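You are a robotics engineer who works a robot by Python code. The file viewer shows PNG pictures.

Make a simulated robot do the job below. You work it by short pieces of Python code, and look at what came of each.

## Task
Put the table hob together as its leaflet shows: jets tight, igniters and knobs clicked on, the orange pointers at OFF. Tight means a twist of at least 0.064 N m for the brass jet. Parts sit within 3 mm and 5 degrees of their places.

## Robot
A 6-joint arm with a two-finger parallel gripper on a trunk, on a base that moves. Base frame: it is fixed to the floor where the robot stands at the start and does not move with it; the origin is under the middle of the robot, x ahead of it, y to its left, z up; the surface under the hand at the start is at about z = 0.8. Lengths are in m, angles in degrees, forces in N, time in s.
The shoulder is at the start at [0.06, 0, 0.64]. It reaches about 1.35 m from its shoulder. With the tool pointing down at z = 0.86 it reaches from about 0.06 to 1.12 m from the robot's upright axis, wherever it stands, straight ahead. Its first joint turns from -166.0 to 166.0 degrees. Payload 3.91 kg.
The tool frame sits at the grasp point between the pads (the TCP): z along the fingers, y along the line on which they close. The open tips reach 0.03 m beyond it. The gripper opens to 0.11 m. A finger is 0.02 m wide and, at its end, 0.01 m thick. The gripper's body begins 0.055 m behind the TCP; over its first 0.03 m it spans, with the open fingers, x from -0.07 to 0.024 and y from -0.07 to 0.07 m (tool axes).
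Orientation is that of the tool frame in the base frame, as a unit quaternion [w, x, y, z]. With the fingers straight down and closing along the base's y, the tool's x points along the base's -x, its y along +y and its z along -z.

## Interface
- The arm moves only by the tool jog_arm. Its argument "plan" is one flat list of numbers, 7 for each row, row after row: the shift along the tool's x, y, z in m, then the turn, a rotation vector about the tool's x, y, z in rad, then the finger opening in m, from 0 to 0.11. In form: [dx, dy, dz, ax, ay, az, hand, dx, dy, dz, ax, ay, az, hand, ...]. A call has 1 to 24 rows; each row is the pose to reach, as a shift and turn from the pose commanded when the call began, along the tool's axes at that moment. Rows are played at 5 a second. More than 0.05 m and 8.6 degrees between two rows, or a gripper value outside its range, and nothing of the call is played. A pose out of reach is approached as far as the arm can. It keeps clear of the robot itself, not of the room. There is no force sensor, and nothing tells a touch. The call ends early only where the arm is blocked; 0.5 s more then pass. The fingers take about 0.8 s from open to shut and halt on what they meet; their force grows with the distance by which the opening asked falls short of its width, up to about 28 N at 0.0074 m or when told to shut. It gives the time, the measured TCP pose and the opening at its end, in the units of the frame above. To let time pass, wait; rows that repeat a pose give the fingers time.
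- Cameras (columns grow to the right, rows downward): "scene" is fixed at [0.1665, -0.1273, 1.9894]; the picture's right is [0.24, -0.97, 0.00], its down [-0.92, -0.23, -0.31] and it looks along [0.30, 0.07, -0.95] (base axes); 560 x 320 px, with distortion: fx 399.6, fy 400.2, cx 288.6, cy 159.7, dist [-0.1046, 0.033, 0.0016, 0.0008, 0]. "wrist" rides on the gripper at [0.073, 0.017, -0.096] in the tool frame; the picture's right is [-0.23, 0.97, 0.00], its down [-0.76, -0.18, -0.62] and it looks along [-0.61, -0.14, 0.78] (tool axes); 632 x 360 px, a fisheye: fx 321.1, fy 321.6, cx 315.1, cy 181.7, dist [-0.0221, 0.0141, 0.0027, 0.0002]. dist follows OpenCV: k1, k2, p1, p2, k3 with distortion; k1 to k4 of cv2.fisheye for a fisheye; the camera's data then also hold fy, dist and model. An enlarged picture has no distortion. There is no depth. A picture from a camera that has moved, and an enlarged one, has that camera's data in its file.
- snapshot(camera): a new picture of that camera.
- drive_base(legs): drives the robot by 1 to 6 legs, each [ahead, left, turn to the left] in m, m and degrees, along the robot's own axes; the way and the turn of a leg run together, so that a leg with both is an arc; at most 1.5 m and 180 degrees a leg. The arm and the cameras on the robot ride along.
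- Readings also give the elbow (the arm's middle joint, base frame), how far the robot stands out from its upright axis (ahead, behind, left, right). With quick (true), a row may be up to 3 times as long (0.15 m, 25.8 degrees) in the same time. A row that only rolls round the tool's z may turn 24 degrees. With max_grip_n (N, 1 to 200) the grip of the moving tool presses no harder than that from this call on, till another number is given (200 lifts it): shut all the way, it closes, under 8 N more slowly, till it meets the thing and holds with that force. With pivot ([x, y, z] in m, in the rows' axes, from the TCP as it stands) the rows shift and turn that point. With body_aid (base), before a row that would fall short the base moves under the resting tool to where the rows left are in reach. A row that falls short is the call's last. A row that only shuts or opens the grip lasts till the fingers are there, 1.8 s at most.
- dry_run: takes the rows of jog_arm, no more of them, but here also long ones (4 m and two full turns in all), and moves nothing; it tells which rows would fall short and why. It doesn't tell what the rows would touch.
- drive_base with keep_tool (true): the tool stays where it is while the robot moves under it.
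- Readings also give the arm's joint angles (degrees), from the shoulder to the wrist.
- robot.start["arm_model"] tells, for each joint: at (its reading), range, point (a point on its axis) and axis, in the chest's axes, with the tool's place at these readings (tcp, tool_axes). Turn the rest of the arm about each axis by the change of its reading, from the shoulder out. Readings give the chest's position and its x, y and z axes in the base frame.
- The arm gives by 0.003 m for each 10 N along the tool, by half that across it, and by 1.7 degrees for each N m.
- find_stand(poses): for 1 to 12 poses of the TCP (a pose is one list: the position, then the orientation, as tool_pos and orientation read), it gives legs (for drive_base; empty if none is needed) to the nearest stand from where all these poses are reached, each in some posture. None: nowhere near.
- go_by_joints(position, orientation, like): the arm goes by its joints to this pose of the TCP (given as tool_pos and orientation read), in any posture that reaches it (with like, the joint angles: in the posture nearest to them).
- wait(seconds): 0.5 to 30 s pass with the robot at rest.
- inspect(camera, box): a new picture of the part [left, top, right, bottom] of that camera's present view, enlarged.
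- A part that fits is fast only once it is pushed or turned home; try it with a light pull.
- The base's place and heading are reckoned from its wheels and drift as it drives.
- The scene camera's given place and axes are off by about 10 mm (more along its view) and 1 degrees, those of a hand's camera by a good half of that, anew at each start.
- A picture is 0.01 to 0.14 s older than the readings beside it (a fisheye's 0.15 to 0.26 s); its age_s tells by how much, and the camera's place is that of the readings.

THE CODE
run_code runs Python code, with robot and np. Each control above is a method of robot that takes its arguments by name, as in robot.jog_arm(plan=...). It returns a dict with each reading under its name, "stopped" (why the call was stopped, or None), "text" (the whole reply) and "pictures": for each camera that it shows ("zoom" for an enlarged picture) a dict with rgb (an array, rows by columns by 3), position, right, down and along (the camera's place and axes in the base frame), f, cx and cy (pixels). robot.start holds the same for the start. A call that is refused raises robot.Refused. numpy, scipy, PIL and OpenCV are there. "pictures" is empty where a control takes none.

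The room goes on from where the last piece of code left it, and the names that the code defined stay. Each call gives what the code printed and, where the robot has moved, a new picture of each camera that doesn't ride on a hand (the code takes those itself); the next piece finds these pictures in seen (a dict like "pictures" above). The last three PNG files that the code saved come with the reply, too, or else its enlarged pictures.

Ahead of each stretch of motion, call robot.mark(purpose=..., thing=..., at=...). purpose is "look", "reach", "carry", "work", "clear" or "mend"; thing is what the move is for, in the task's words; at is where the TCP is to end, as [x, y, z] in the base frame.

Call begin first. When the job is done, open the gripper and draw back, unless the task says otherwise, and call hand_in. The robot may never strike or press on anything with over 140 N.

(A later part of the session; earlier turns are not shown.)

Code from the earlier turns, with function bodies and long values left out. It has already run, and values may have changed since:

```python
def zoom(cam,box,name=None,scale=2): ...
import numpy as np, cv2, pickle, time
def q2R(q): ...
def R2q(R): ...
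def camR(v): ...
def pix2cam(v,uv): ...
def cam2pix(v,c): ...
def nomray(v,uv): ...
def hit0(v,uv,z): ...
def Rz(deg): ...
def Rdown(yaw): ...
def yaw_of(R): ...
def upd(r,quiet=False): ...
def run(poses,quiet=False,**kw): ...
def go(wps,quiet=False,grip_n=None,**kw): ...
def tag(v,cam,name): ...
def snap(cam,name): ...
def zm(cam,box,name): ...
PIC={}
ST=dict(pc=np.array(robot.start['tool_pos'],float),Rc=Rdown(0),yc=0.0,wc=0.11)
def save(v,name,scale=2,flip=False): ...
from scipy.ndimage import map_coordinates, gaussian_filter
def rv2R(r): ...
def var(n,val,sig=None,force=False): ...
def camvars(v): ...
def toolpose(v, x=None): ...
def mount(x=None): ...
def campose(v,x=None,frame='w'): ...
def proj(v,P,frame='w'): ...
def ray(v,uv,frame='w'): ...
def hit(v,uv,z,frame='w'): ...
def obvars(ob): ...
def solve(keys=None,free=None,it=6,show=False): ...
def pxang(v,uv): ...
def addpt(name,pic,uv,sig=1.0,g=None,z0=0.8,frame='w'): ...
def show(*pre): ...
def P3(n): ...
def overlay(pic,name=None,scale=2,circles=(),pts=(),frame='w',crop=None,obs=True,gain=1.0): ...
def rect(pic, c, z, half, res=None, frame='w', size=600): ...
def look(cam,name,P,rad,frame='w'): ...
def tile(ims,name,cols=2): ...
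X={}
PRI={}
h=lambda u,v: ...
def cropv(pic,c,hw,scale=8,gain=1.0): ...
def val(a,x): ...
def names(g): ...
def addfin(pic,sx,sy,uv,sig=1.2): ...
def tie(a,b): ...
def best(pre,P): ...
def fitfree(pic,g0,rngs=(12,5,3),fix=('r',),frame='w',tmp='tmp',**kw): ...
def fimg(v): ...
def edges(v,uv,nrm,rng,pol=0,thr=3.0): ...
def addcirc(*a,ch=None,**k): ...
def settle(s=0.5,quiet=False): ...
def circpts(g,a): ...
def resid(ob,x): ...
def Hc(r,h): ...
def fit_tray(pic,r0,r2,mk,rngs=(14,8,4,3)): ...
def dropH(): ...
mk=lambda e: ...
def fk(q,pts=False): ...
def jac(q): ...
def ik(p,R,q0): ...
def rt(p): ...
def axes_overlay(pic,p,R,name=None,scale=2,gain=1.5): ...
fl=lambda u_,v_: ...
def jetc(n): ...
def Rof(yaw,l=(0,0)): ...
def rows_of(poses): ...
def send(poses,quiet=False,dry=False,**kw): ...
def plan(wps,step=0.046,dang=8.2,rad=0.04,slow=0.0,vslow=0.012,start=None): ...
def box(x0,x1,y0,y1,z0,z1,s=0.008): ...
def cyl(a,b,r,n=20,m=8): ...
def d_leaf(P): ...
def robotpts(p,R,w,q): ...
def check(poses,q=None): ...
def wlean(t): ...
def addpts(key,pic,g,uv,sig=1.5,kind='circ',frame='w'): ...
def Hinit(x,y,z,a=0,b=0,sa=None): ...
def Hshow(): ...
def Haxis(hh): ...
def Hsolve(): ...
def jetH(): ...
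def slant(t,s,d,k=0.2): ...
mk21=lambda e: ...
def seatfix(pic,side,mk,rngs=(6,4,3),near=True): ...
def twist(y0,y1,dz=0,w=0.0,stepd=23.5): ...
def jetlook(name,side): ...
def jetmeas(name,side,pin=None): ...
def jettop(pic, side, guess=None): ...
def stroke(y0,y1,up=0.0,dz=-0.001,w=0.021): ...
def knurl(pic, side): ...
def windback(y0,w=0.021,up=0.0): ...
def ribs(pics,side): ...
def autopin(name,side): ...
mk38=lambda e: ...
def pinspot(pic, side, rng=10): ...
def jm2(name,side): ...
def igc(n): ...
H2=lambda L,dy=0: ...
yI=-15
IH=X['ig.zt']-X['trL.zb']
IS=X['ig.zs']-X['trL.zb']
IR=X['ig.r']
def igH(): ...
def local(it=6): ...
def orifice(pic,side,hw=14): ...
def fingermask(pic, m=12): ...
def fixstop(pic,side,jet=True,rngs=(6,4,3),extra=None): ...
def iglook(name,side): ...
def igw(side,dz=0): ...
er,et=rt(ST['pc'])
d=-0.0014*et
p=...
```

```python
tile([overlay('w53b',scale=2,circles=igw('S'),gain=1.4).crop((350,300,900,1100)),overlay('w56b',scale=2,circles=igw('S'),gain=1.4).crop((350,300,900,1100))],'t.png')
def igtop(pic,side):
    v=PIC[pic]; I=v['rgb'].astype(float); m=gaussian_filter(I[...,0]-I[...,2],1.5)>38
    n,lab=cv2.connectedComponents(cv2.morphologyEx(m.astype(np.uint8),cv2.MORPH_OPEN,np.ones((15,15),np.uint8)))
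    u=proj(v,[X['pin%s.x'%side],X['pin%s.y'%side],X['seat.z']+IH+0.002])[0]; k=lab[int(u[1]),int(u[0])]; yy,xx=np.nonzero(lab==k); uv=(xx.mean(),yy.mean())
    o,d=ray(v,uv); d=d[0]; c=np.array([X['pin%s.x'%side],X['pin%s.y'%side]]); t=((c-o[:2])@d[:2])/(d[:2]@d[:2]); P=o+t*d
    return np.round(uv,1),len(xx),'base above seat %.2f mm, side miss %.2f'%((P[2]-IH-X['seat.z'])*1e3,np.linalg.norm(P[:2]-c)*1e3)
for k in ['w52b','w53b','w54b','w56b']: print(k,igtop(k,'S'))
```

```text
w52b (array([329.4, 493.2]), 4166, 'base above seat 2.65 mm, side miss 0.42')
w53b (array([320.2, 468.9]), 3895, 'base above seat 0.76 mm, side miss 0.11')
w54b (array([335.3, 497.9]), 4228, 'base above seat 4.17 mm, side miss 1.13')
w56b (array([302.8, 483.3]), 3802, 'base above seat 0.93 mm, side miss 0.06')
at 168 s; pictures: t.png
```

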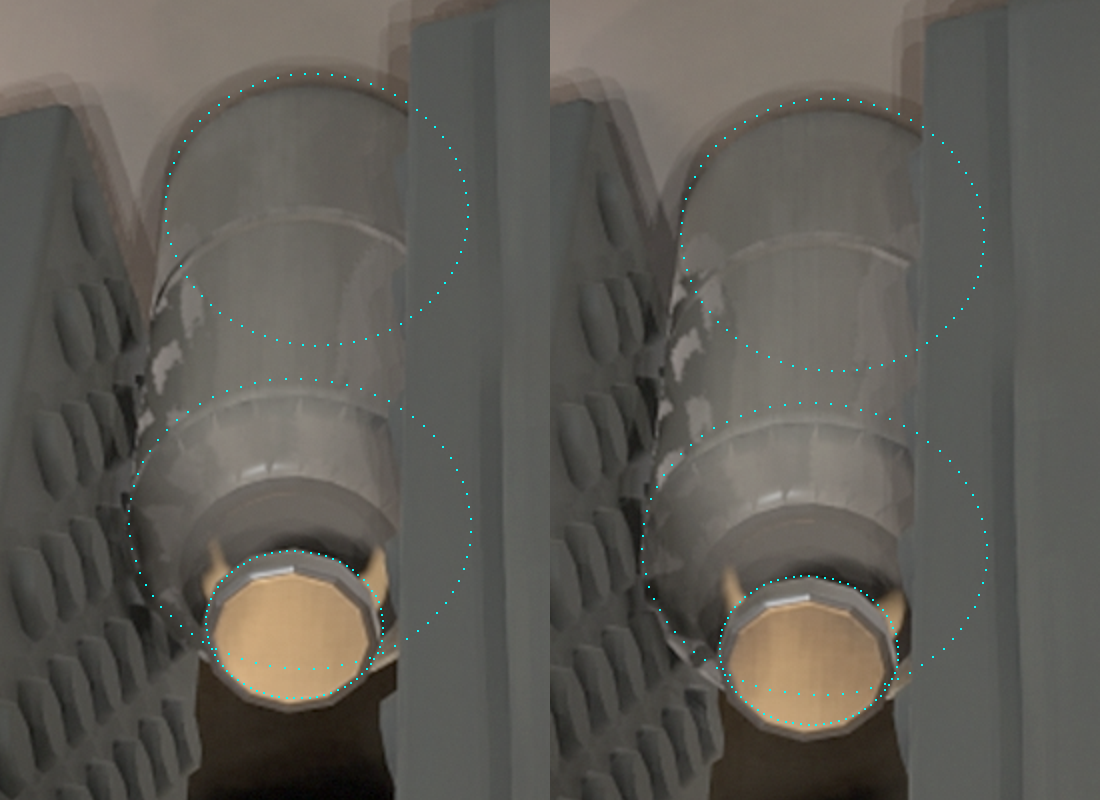

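```python
p=ST['pc'].copy()
send([(np.r_[p[:2],z],yI,0) for z in (0.895,0.8995)],quiet=True)
send([(ST['pc'],yI,0)],max_grip_n=1.5); settle()
send([(np.r_[p[:2],z],yI,0) for z in (0.9025,0.9055,0.908)]); settle()
pt57,R57=iglook('w57','S'); print(igtop('w57b','S')); overlay('w57b','t.png',circles=igw('S',0.0008),scale=1)
```

```text
t 169.5 p [ 0.5265 -0.1734  0.9035] yaw -15.1 w 0.0117 err mm [-0.   0.9  4. ] deg [-0.08  0.24 -0.06] j [20.4, -8.2, 0.0, 116.1, -0.1, 72.2, -5.2] 
t 170.0 p [ 0.5265 -0.1734  0.9036] yaw -15.1 w 0.0117 err mm [-0.   0.9  4.1] deg [-0.08  0.24 -0.06] j [20.3, -8.3, 0.0, 116.1, -0.1, 72.2, -5.2] 
t 171.3 p [ 0.527  -0.1736  0.9102] yaw -15.1 w 0.0119 err mm [0.5 0.7 2.2] deg [ 0.13  0.1  -0.06] j [20.4, -8.4, 0.0, 115.4, 0.1, 73.0, -5.4] 
t 171.8 p [ 0.527  -0.1737  0.9102] yaw -15.1 w 0.0119 err mm [0.5 0.6 2.2] deg [ 0.13  0.1  -0.06] j [20.5, -8.4, 0.0, 115.4, 0.1, 73.0, -5.4] 
w57 [ 0.5274 -0.1736  0.9104] [0.9 0.7 2.4] pin top in tool [ 0.39  0.29 33.9 ] base above seat if unslipped 5.1
(array([319., 464.]), 4009, 'base above seat 0.95 mm, side miss 0.07')
at 172 s; pictures: scene, w57.png, t.png
```

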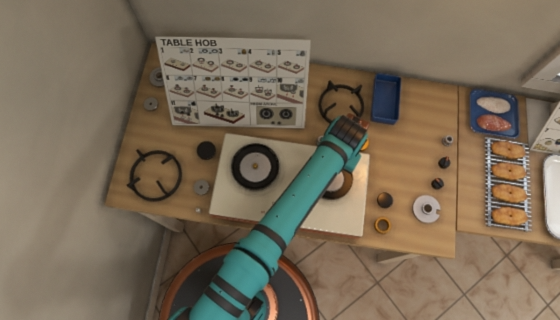

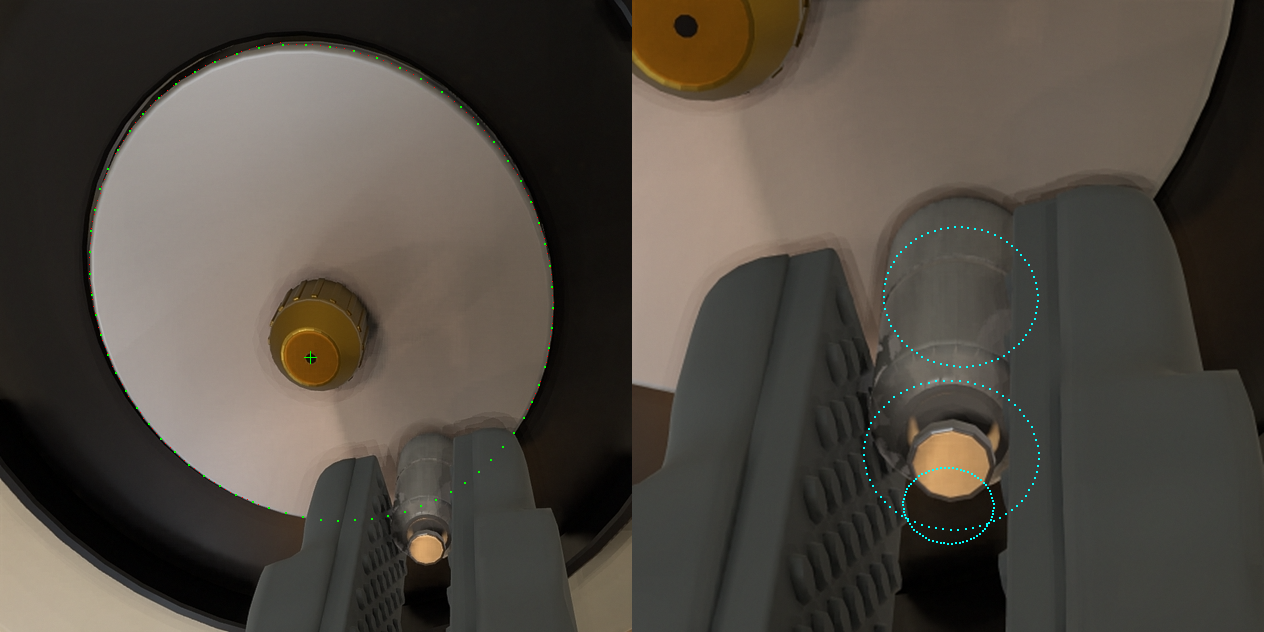

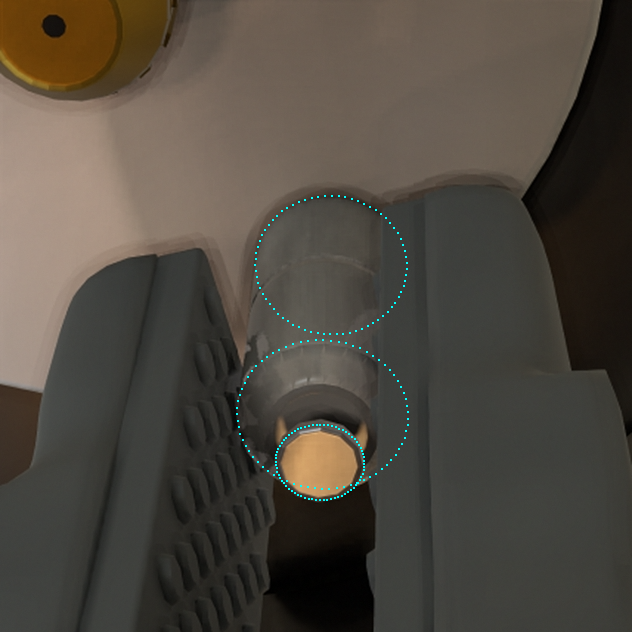

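```python
p=ST['pc'].copy()
send([(p,yI,0),(p+[0,0,0.002],yI,0),(p+[0,0,0.004],yI,0)],max_grip_n=2.5); settle()
pt58,R58=iglook('w58','S'); print(igtop('w58b','S'))
```

```text
t 172.9 p [ 0.5276 -0.1725  0.9127] yaw -15.1 w 0.0116 err mm [1.1 1.8 0.7] deg [ 0.13  0.1  -0.06] j [20.5, -8.5, 0.0, 115.2, 0.2, 73.3, -5.4] 
t 173.4 p [ 0.5276 -0.1725  0.913 ] yaw -15.1 w 0.0116 err mm [1.1 1.8 1. ] deg [ 0.11 -0.01 -0.06] j [20.5, -8.5, 0.0, 115.1, 0.2, 73.3, -5.4] 
w58 [ 0.5275 -0.1736  0.9134] [1.  0.7 1.4] pin top in tool [ 0.5   0.3  36.93] base above seat if unslipped 8.1
(array([332.5, 457.3]), 4058, 'base above seat 0.83 mm, side miss 0.13')
at 173 s; pictures: scene, w58.png
```

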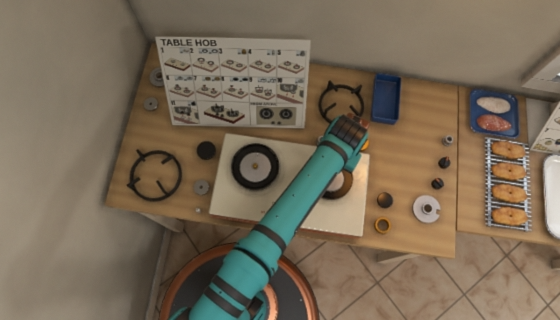

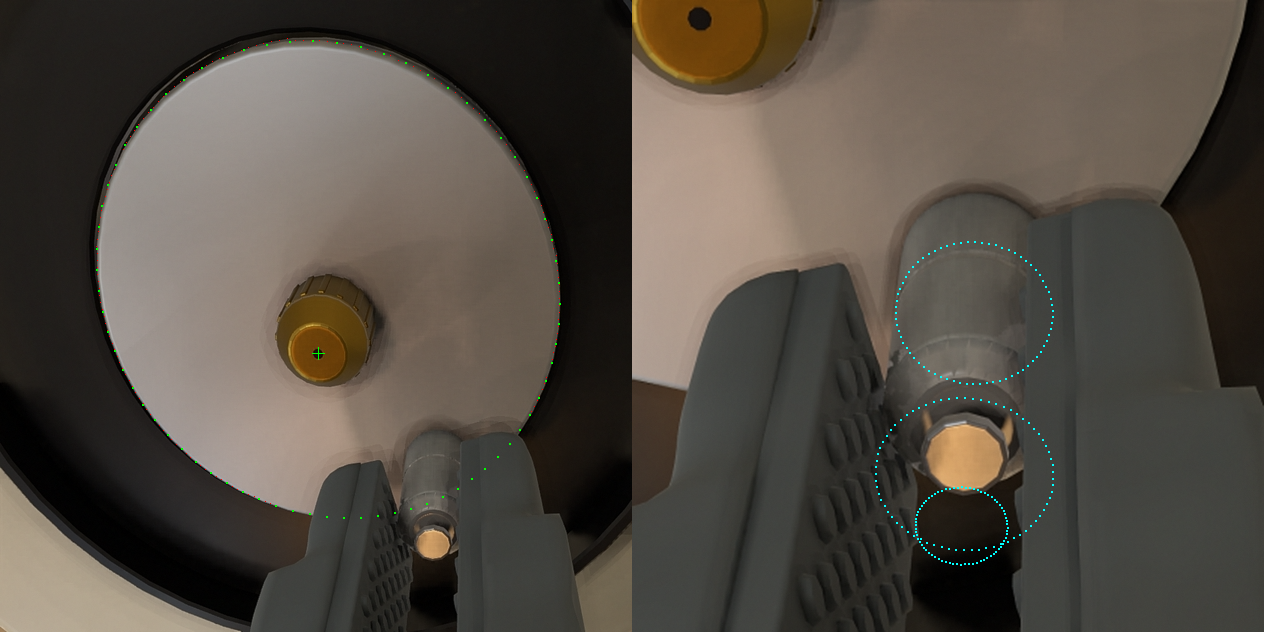

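```python
p=ST['pc'].copy()
robot.mark(purpose='clear',thing='first igniter',at=[p[0],p[1],0.945])
send([(p,yI,0.022)],quiet=True,max_grip_n=20)
yI=0; g=np.array([X['ig2.x'],X['ig2.y'],X['trL.zb']+0.038]); eI=np.array([-0.0005,0.0,0.0025])
robot.mark(purpose='reach',thing='second igniter',at=list(g))
go([(p[0],p[1],0.95,-15,0.024),(g[0],g[1],0.94,yI,0.026),(*(g+[0,0,0.028]-eI),yI,0.026)],rad=[0.02,0.035],slow=0.012,vslow=0.007); settle()
look('wrist','w59a',[g[0],g[1],0.815],0.024); look('scene','sIS',[X['studS.x']+0.01,X['studS.y'],0.875],0.05)
overlay('w59a','t.png',circles=igc('ig2')); overlay('sIS','t2.png',circles=igw('S',0.0008))
```

```text
t 177.3 p [0.3146 0.1748 0.8693] yaw 0.2 w 0.0248 err mm [-1.7 -0.9  5.3] deg [0.   0.11 0.23] j [-34.6, -27.0, 0.0, 133.9, 0.1, 73.0, 34.5] 
t 177.8 p [0.3146 0.1748 0.8693] yaw 0.2 w 0.0248 err mm [-1.7 -0.9  5.3] deg [0.   0.   0.23] j [-34.6, -27.0, 0.0, 133.9, 0.1, 73.0, 34.5]
at 178 s; pictures: scene, t.png, t2.png
```

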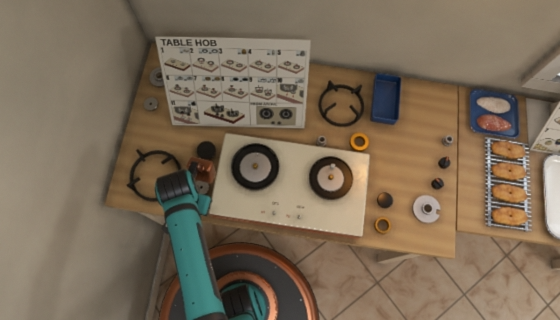

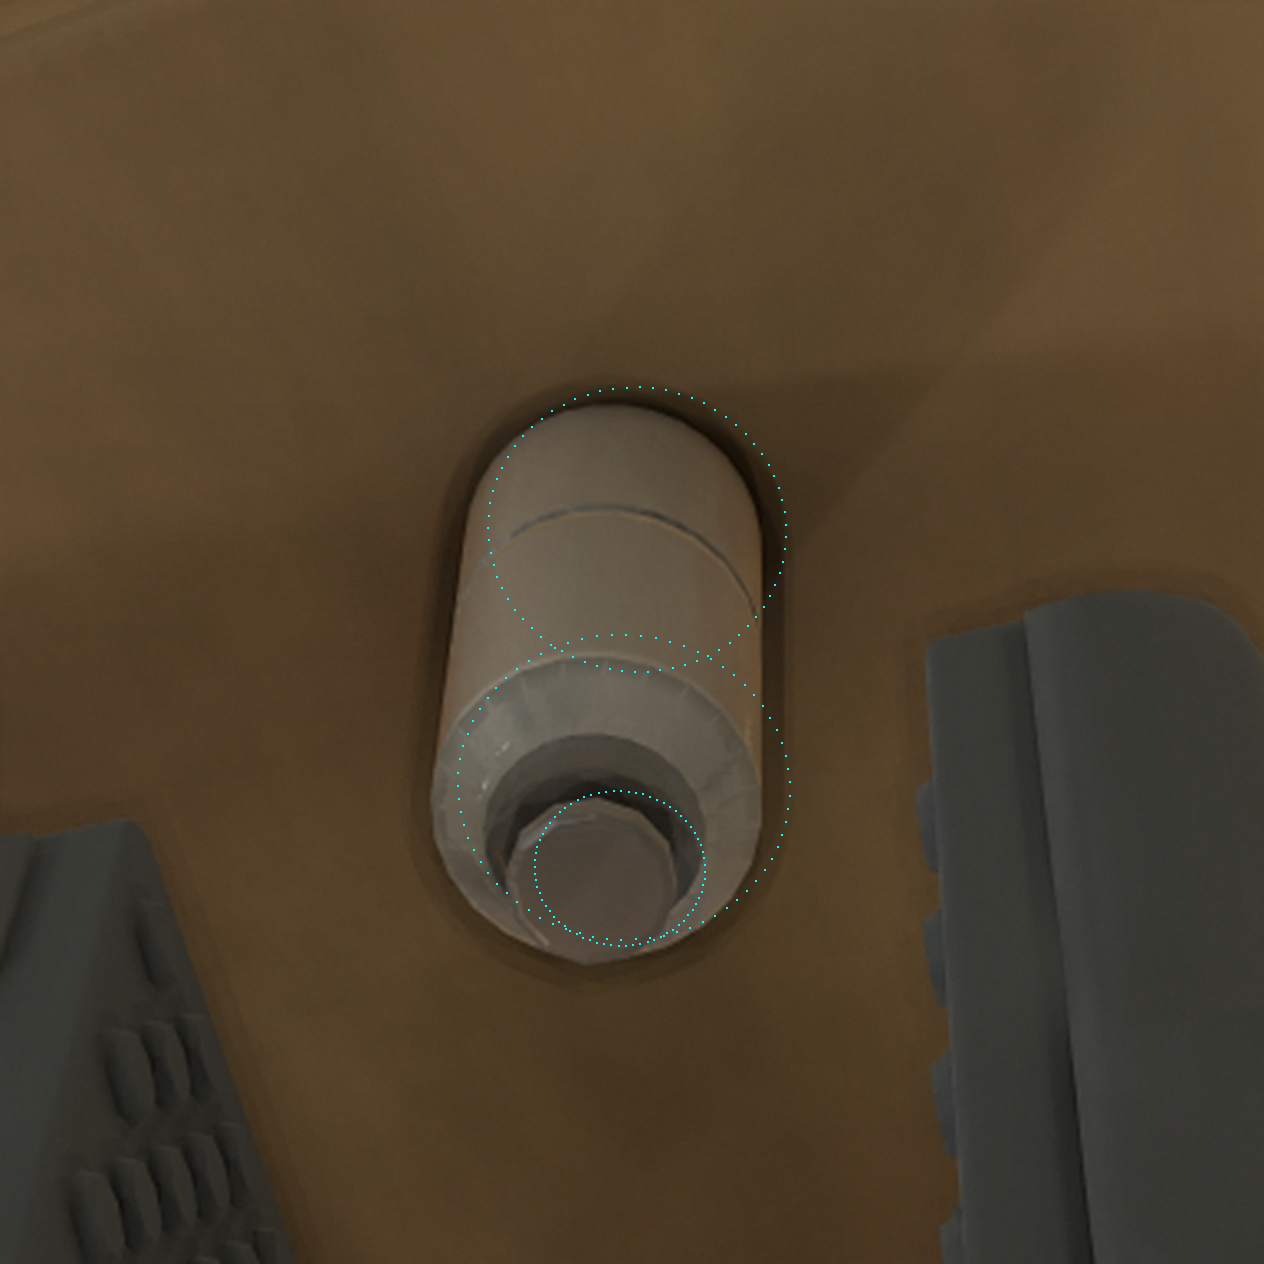

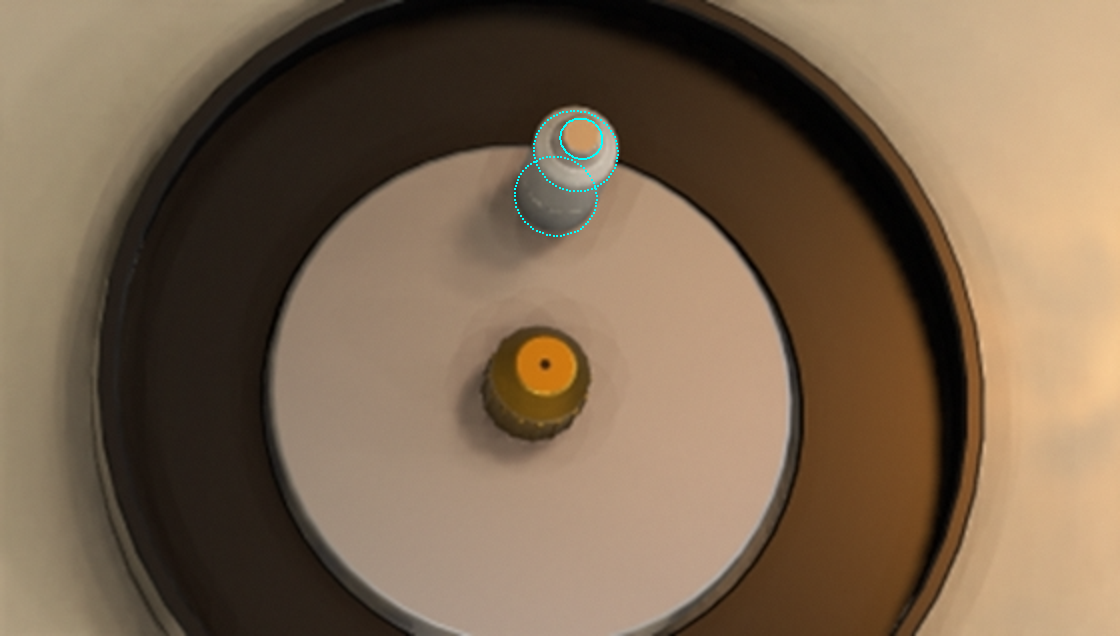

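```python
addpts('ig2t','w59a',igc('ig2')[0],H2([(507,884),(678,882),(592,965),(535,945),(655,940),(592,808)]),sig=2.5)
addpts('ig2s','w59a',igc('ig2')[1],H2([(432,805),(762,805),(600,653),(480,700),(720,700),(475,910),(720,912)]),sig=2)
addpts('ig2b','w59a',igc('ig2')[2],H2([(478,485),(530,427),(610,403),(700,432),(750,490)]),sig=2)
solve(it=3); show('ig2'); pt59,R59=toolpose(PIC['w59a']); print(pt59,pt59-ST['pc'])
g=np.array([X['ig2.x'],X['ig2.y'],X['trL.zb']+0.039]); p=ST['pc']+g-pt59
go([(*p,yI,0.020)],slow=0.012,vslow=0.008)
send([(p,yI,0.0)],max_grip_n=20); settle()
look('wrist','w60a',[g[0],g[1],0.815],0.024)
overlay('w60a','t.png',circles=igc('ig2'))
```

```text
ig2 .x=0.3158(0.3) .y=0.1755(0.3)
[0.31551594 0.17604484 0.8683992 ] [-0.0007863   0.00038292  0.00440811]
t 179.2 p [0.3175 0.177  0.8397] yaw 0.2 w 0.0197 err mm [0.9 1.8 4.8] deg [0.   0.23 0.23] j [-34.5, -25.9, 0.0, 136.4, 0.1, 69.6, 34.3] 
t 180.1 p [0.3167 0.1754 0.8399] yaw 0.2 w 0.0113 err mm [0.1 0.2 5. ] deg [0.   0.23 0.23] j [-34.4, -25.9, 0.0, 136.4, 0.2, 69.6, 34.2] 
t 180.6 p [0.3164 0.1751 0.8401] yaw 0.1 w 0.0112 err mm [-0.2 -0.1  5.2] deg [0.   0.34 0.11] j [-34.4, -25.9, 0.0, 136.5, 0.2, 69.6, 34.2]
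at 181 s; pictures: scene, t.png
```

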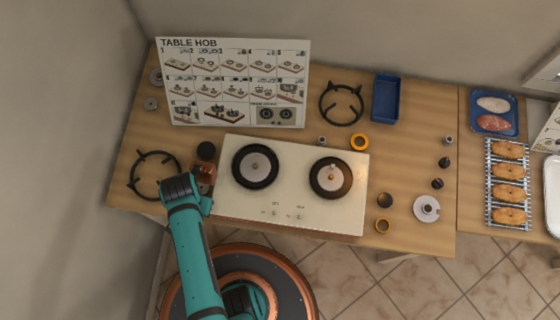

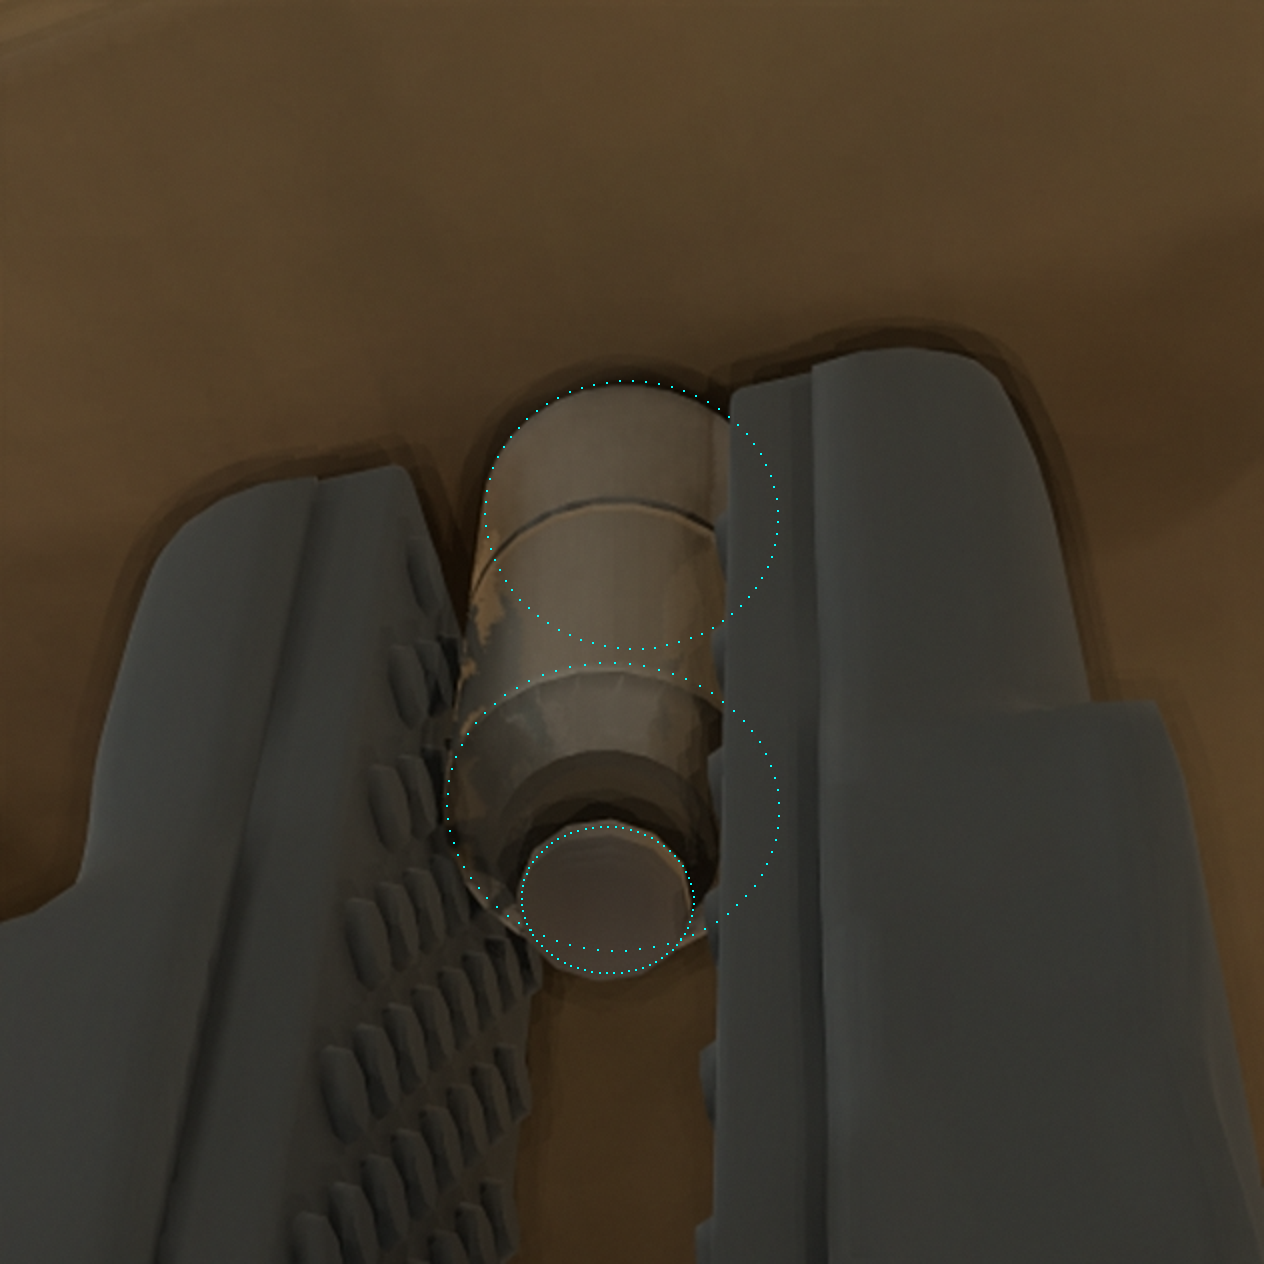

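```python
pt60,R60=toolpose(PIC['w60a']); e=(np.array([X['ig2.x'],X['ig2.y'],X['trL.zb']])-pt60)@R60; print(e*1e3)
dropH(); Hinit(*e,sa=1.0); PRI['H.z']=(e[2],0.0006); PRI['H.x']=(e[0],0.0008)
addpts('Ha','w60a',igH()[0],H2([(521,906),(695,903),(605,980),(545,958),(668,957),(607,833)]),sig=2.5,frame='t')
addpts('Hb','w60a',igH()[1],H2([(447,810),(500,705),(610,668),(700,692),(485,897),(705,935)]),sig=2,frame='t')
addpts('Hc','w60a',igH()[2],H2([(497,455),(545,405),(625,384),(712,408)]),sig=2,frame='t')
Hsolve(); dropH(); IREL=Haxis(0)
tgt=np.array([X['pinL.x'],X['pinL.y'],X['pinS.z']]); tP=tgt-Rdown(yI)@IREL; eL=np.array([0.0003,0.0,0.003]); p=ST['pc']
robot.mark(purpose='carry',thing='second igniter',at=list(tP-[0,0,0.009]))
go([(p[0],p[1],0.945,yI,0),(*(slant(tP,-1,0.028)-eL),yI,0),(*(slant(tP,-1,0.006)-eL),yI,0)],rad=[0.028,0.02],slow=0.012,vslow=0.005,grip_n=200); settle()
pt61,R61=iglook('w61','L'); look('wrist','w61c',tgt+[0,0,0.002],0.016)
overlay('w61c','t.png',circles=[['pinL.x','pinL.y','seat.z',0.002]])
```

```text
[ 1.13847629  0.0822772  39.62298208]
H [ 1.130e+00 -2.000e-02  3.953e+01] +- [0.23 0.17 0.49] tilt [0.2 0.3] +- [0.4 0.3]
t 183.3 p [0.5083 0.0498 0.9225] yaw 0.1 w 0.0112 err mm [-0.8  2.6  3.6] deg [0.   0.34 0.11] j [-6.4, -13.1, 0.0, 118.3, 0.1, 75.0, 6.2] 
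t 183.8 p [0.5083 0.0498 0.9224] yaw 0.1 w 0.0112 err mm [-0.8  2.6  3.5] deg [0.   0.34 0.11] j [-6.3, -13.1, 0.0, 118.3, 0.1, 74.9, 6.2] 
w61 [0.51   0.0498 0.9218] [1.  2.6 2.9] pin top in tool [ 0.31 -3.77 45.43] base above seat if unslipped 15.0
at 184 s; pictures: scene, w61.png, t.png
```

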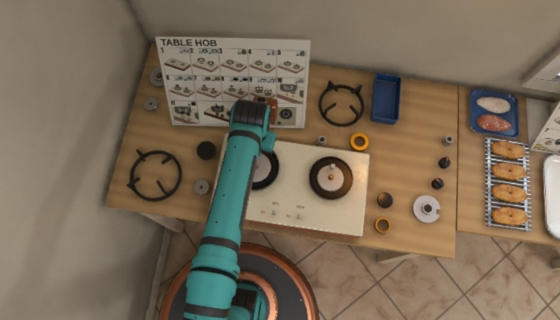

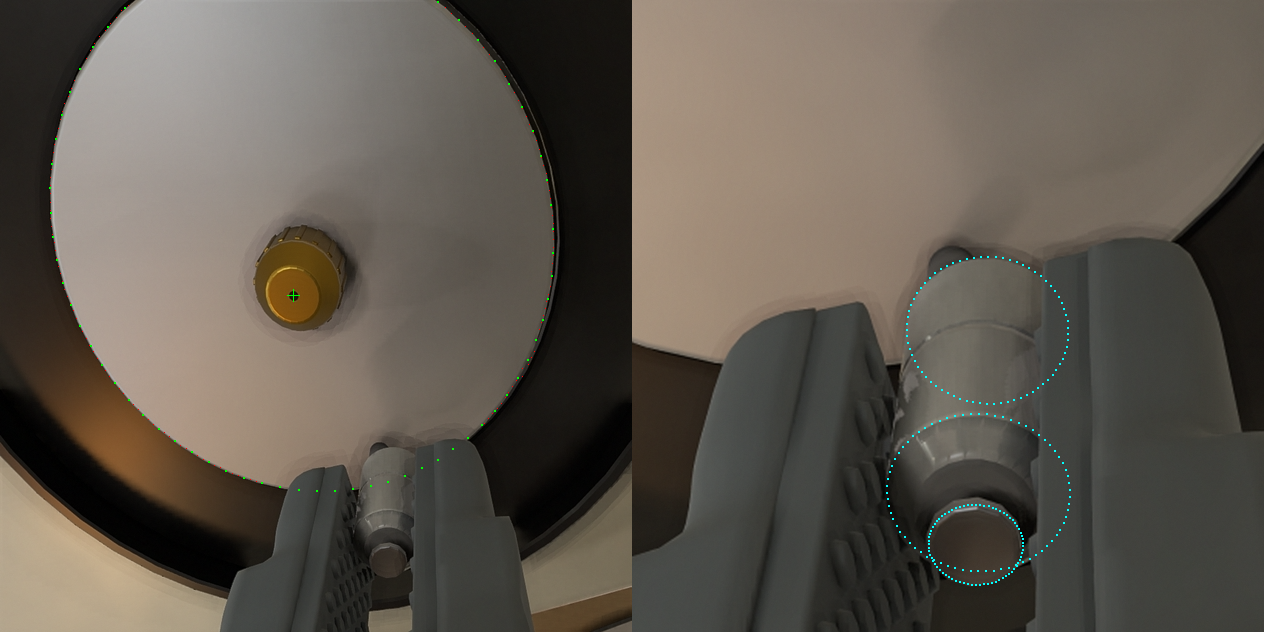

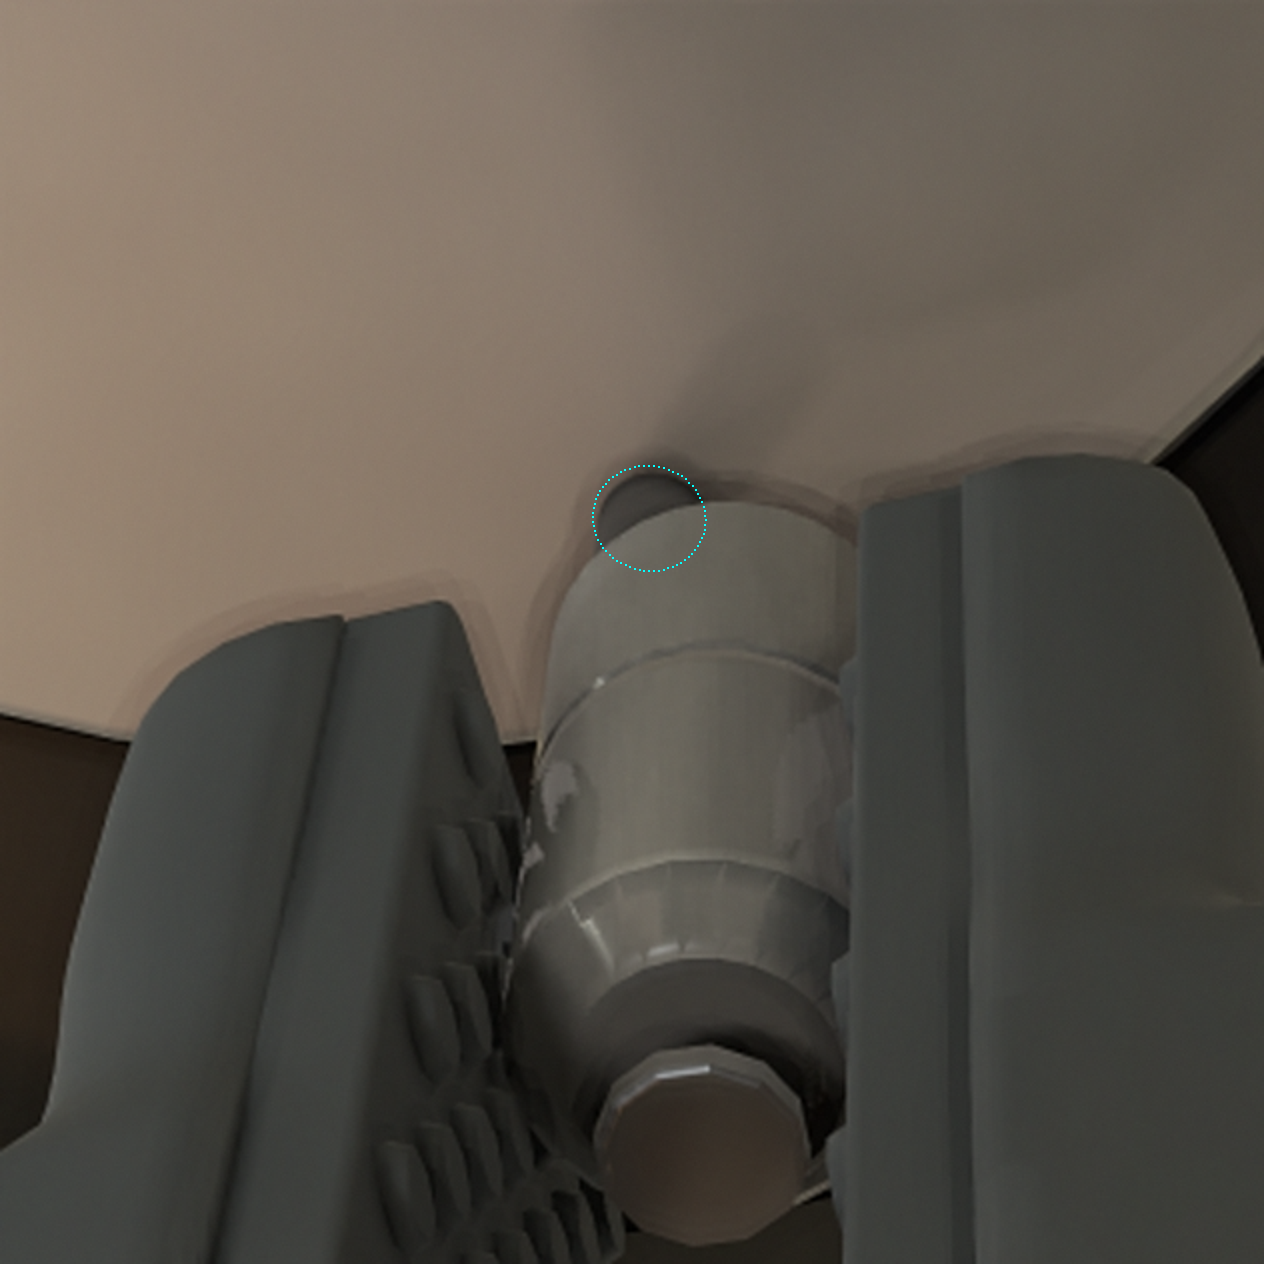

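```python
d=np.array([0.0007,-0.0034,0]); p=ST['pc'].copy()
send([(p+0.5*d+[0,0,-0.0015],yI,0),(p+d+[0,0,-0.003],yI,0)],quiet=True); settle()
pt62,R62=iglook('w62','L')
```

```text
t 185.1 p [0.5092 0.0444 0.9188] yaw 0.1 w 0.0112 err mm [-0.6  0.6  2.9] deg [0.   0.34 0.11] j [-5.8, -13.1, 0.0, 118.7, 0.1, 74.5, 5.6] 
w62 [0.5098 0.0453 0.9181] [0.1 1.5 2.2] pin top in tool [ 0.17  0.77 41.77] base above seat if unslipped 11.3
at 185 s; pictures: scene, w62.png
```

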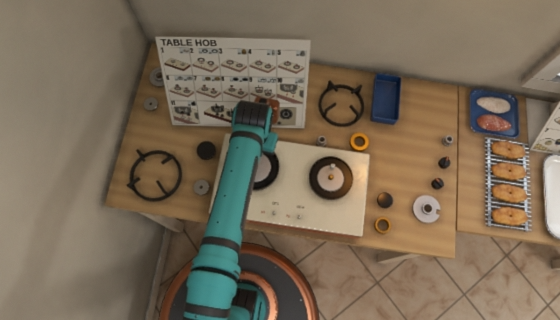

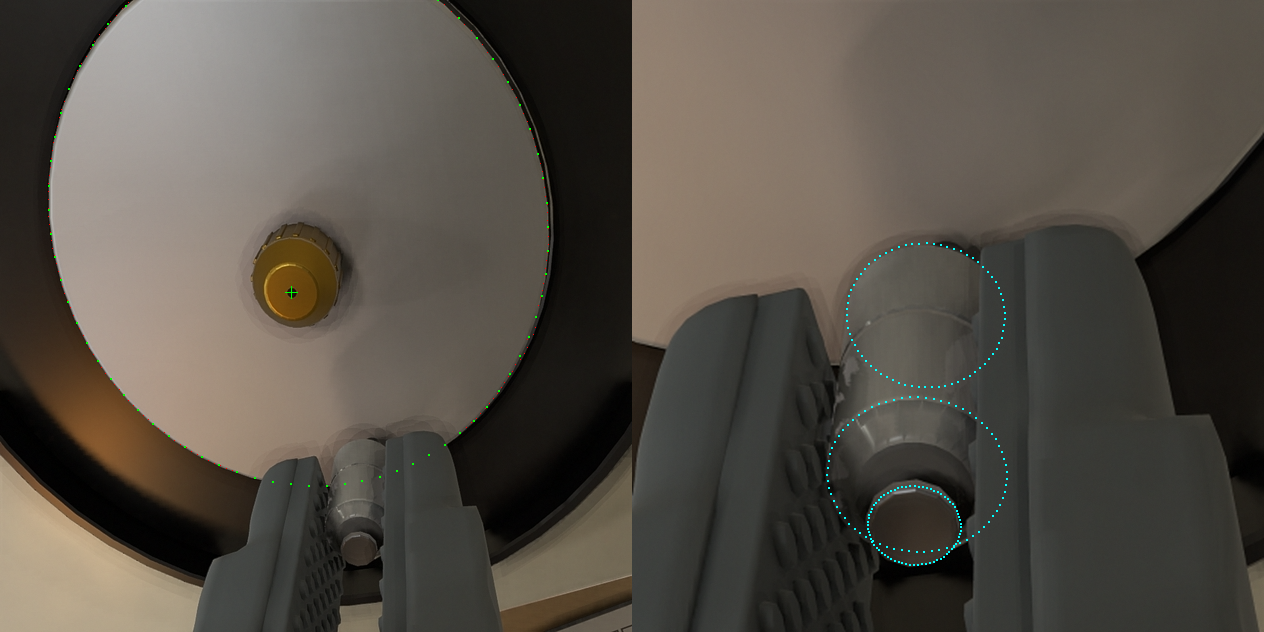

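```python
d=np.array([0.0009,0.0014,0]); p=ST['pc'].copy()
send([(p+d+[0,0,-0.0012],yI,0),(p+d+[0,0,-0.003],yI,0),(p+d+[0,0,-0.0055],yI,0),(p+d+[0,0,-0.008],yI,0)])
if ST['p'][2]<0.9135:
    robot.mark(purpose='work',thing='second igniter',at=[0.5096,0.046,0.906])
    p=ST['pc'].copy()
    send([(np.r_[p[:2],z],yI,0) for z in (0.904,0.900,0.896,0.8925)])
settle(); pt63,R63=iglook('w63','L'); overlay('w63b','t.png',circles=igw('L',0.0008))
```

```text
t 186.3 p [0.5098 0.0468 0.9112] yaw 0.1 w 0.0112 err mm [-0.9  1.6  3.3] deg [0.   0.34 0.11] j [-5.9, -12.8, 0.0, 119.4, 0.1, 73.6, 5.7] 
t 187.6 p [0.5103 0.0475 0.9015] yaw 0.2 w 0.0116 err mm [-0.4  2.3  9. ] deg [0.   0.23 0.23] j [-5.8, -12.6, 0.0, 120.1, 0.1, 72.6, 5.6] 
t 188.1 p [0.5104 0.0474 0.901 ] yaw 0.2 w 0.0115 err mm [-0.3  2.2  8.5] deg [0.   0.23 0.23] j [-5.8, -12.6, 0.0, 120.1, 0.1, 72.6, 5.6] 
w63 [0.5108 0.0461 0.9012] [0.2 0.9 8.7] pin top in tool [ 1.22 -0.04 24.88] base above seat if unslipped -5.5
at 188 s; pictures: scene, w63.png, t.png
```

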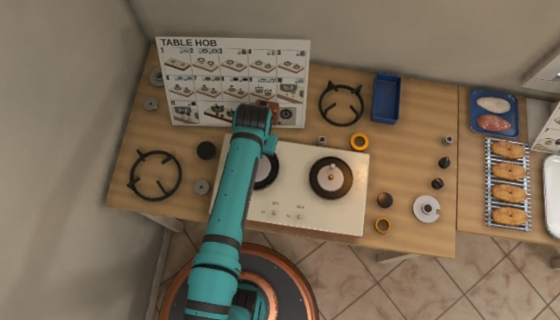

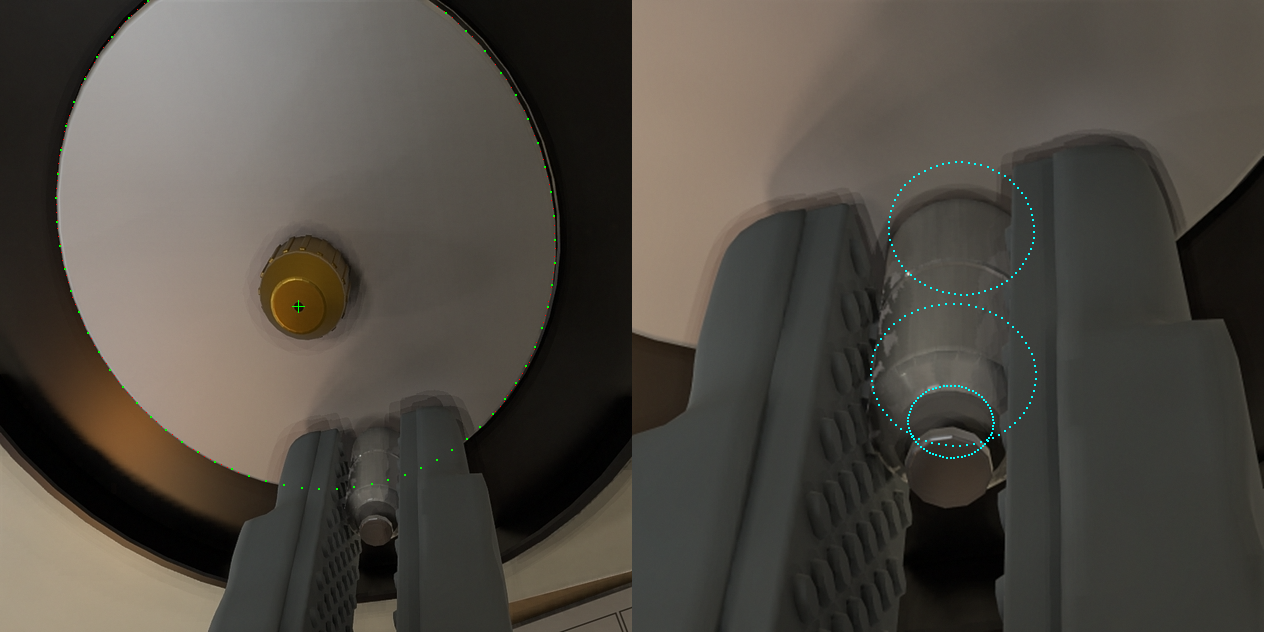

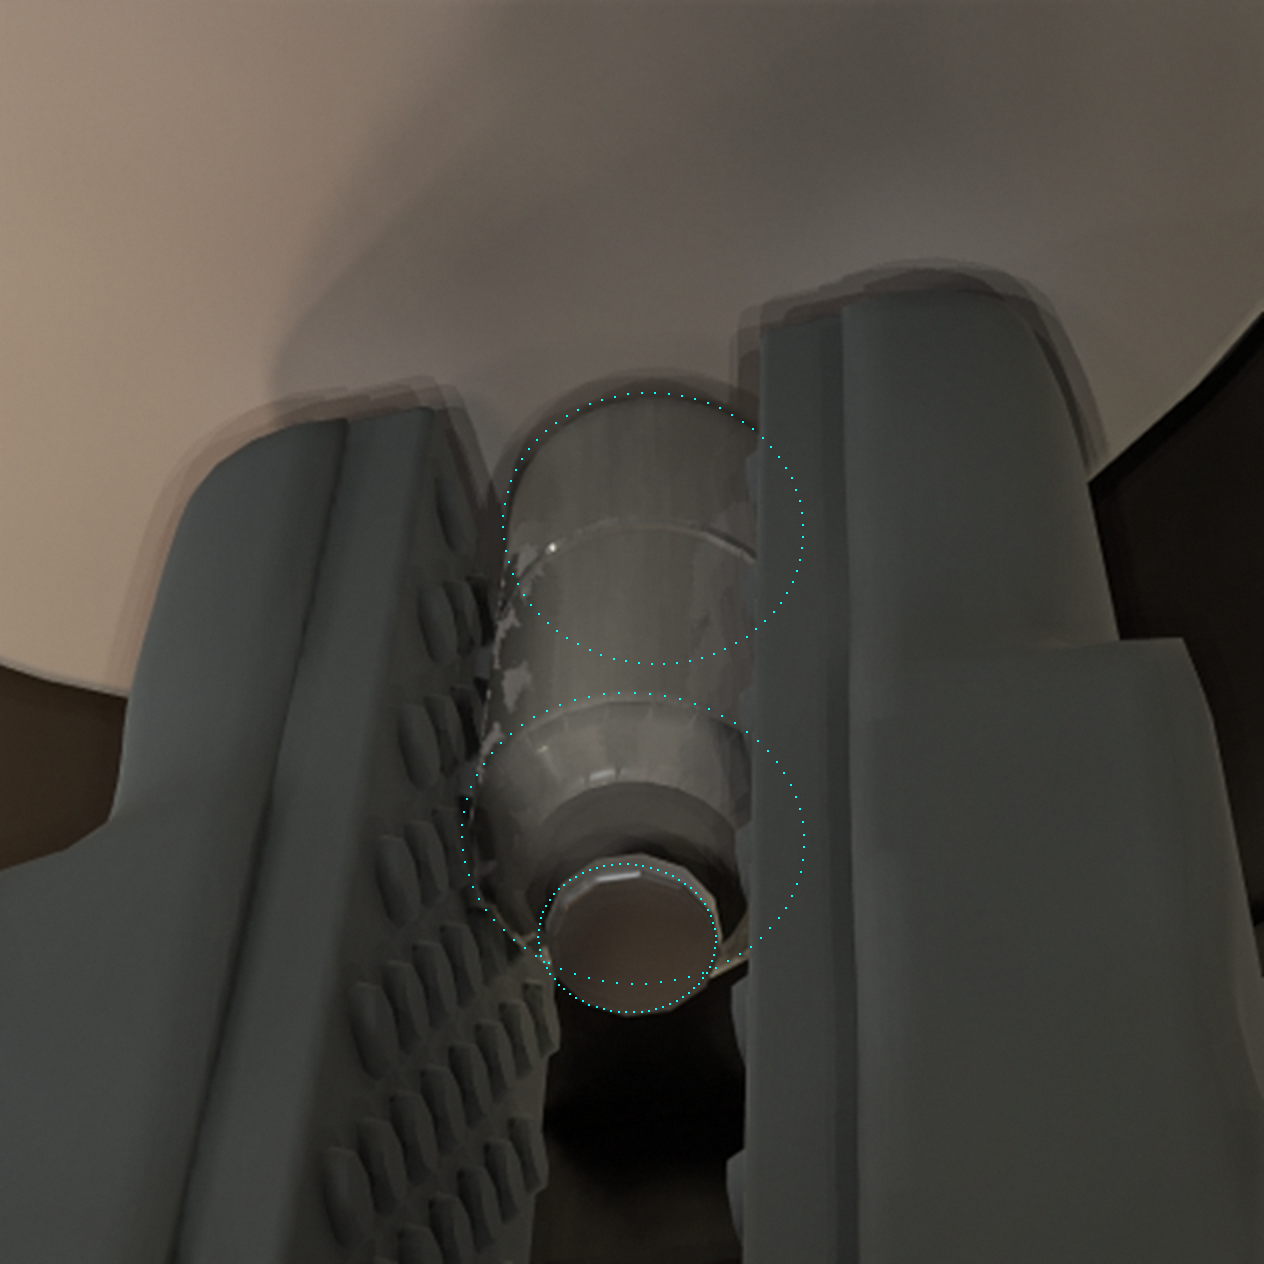

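```python
p=ST['pc'].copy()
send([(np.r_[p[:2],0.8975],yI,0)],quiet=True)
send([(ST['pc'],yI,0),(ST['pc'],yI,0)],max_grip_n=2.5,quiet=True)
send([(np.r_[p[:2],z],yI,0) for z in (0.901,0.9045,0.908)]); settle()
pt64,R64=iglook('w64','L'); overlay('w64b','t.png',circles=igw('L',0.0008),scale=1)
```

```text
t 190.3 p [0.5097 0.0464 0.911 ] yaw 0.1 w 0.0119 err mm [-1.   1.2  3. ] deg [ 0.23 -0.11  0.11] j [-5.9, -13.0, 0.0, 119.4, 0.2, 73.4, 5.7] 
t 190.8 p [0.5096 0.0464 0.9109] yaw 0.1 w 0.0119 err mm [-1.1  1.2  2.9] deg [ 0.23 -0.11  0.11] j [-5.9, -13.0, 0.0, 119.4, 0.2, 73.4, 5.7] 
w64 [0.5108 0.0465 0.9106] [0.2 1.3 2.6] pin top in tool [ 1.38 -0.5  34.31] base above seat if unslipped 3.9
at 191 s; pictures: scene, w64.png, t.png
```

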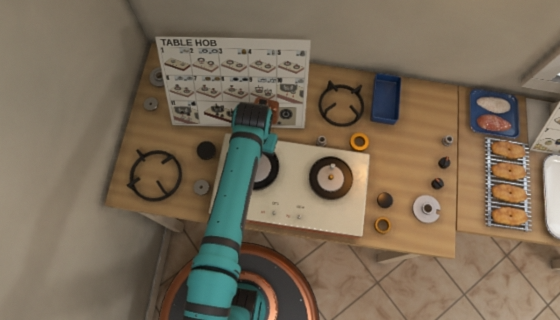

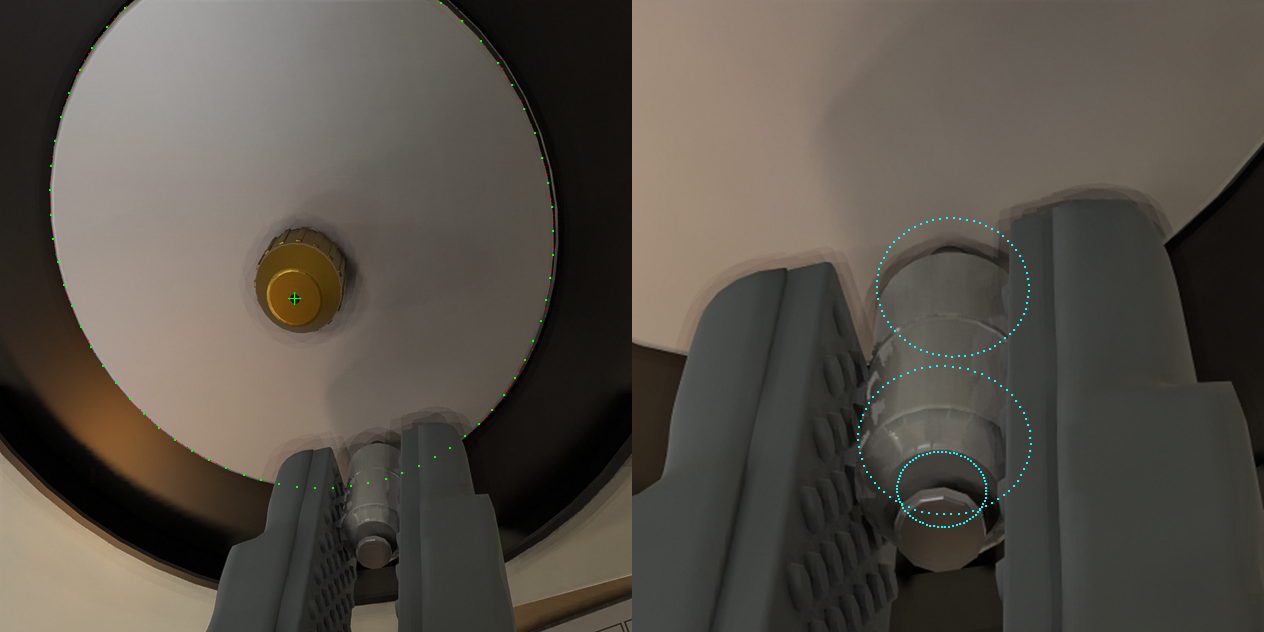

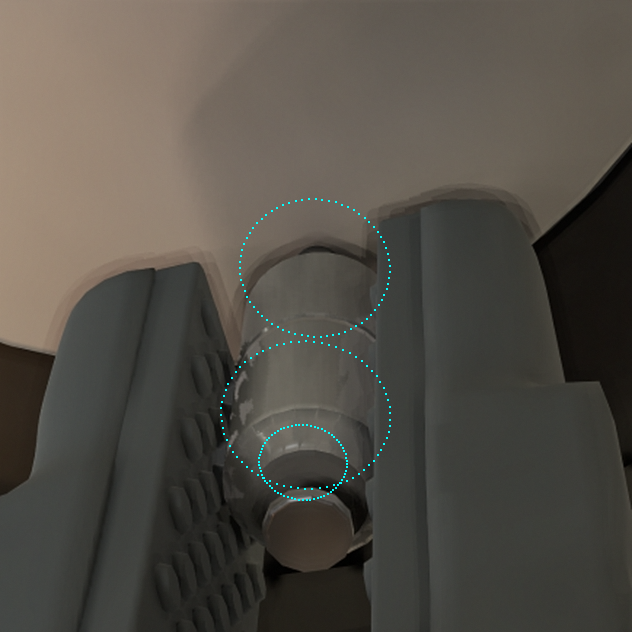

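```python
robot.mark(purpose='mend',thing='second igniter',at=[0.5106,0.046,0.902])
p=ST['pc'].copy()
send([(p,yI,0),(p+[0,0,0.002],yI,0),(p+[0,0,0.0045],yI,0)],max_grip_n=200); settle(quiet=True)
pt65,R65=iglook('w65','L')
```

```text
t 191.8 p [0.5091 0.0464 0.9142] yaw 0.1 w 0.0112 err mm [-1.6  1.2  1.7] deg [0.23 0.   0.11] j [-5.8, -13.0, 0.0, 119.1, 0.2, 73.8, 5.6] 
w65 [0.5107 0.0462 0.9142] [0.  1.  1.7] pin top in tool [ 1.25 -0.2  37.9 ] base above seat if unslipped 7.5
at 192 s; pictures: scene, w65.png
```

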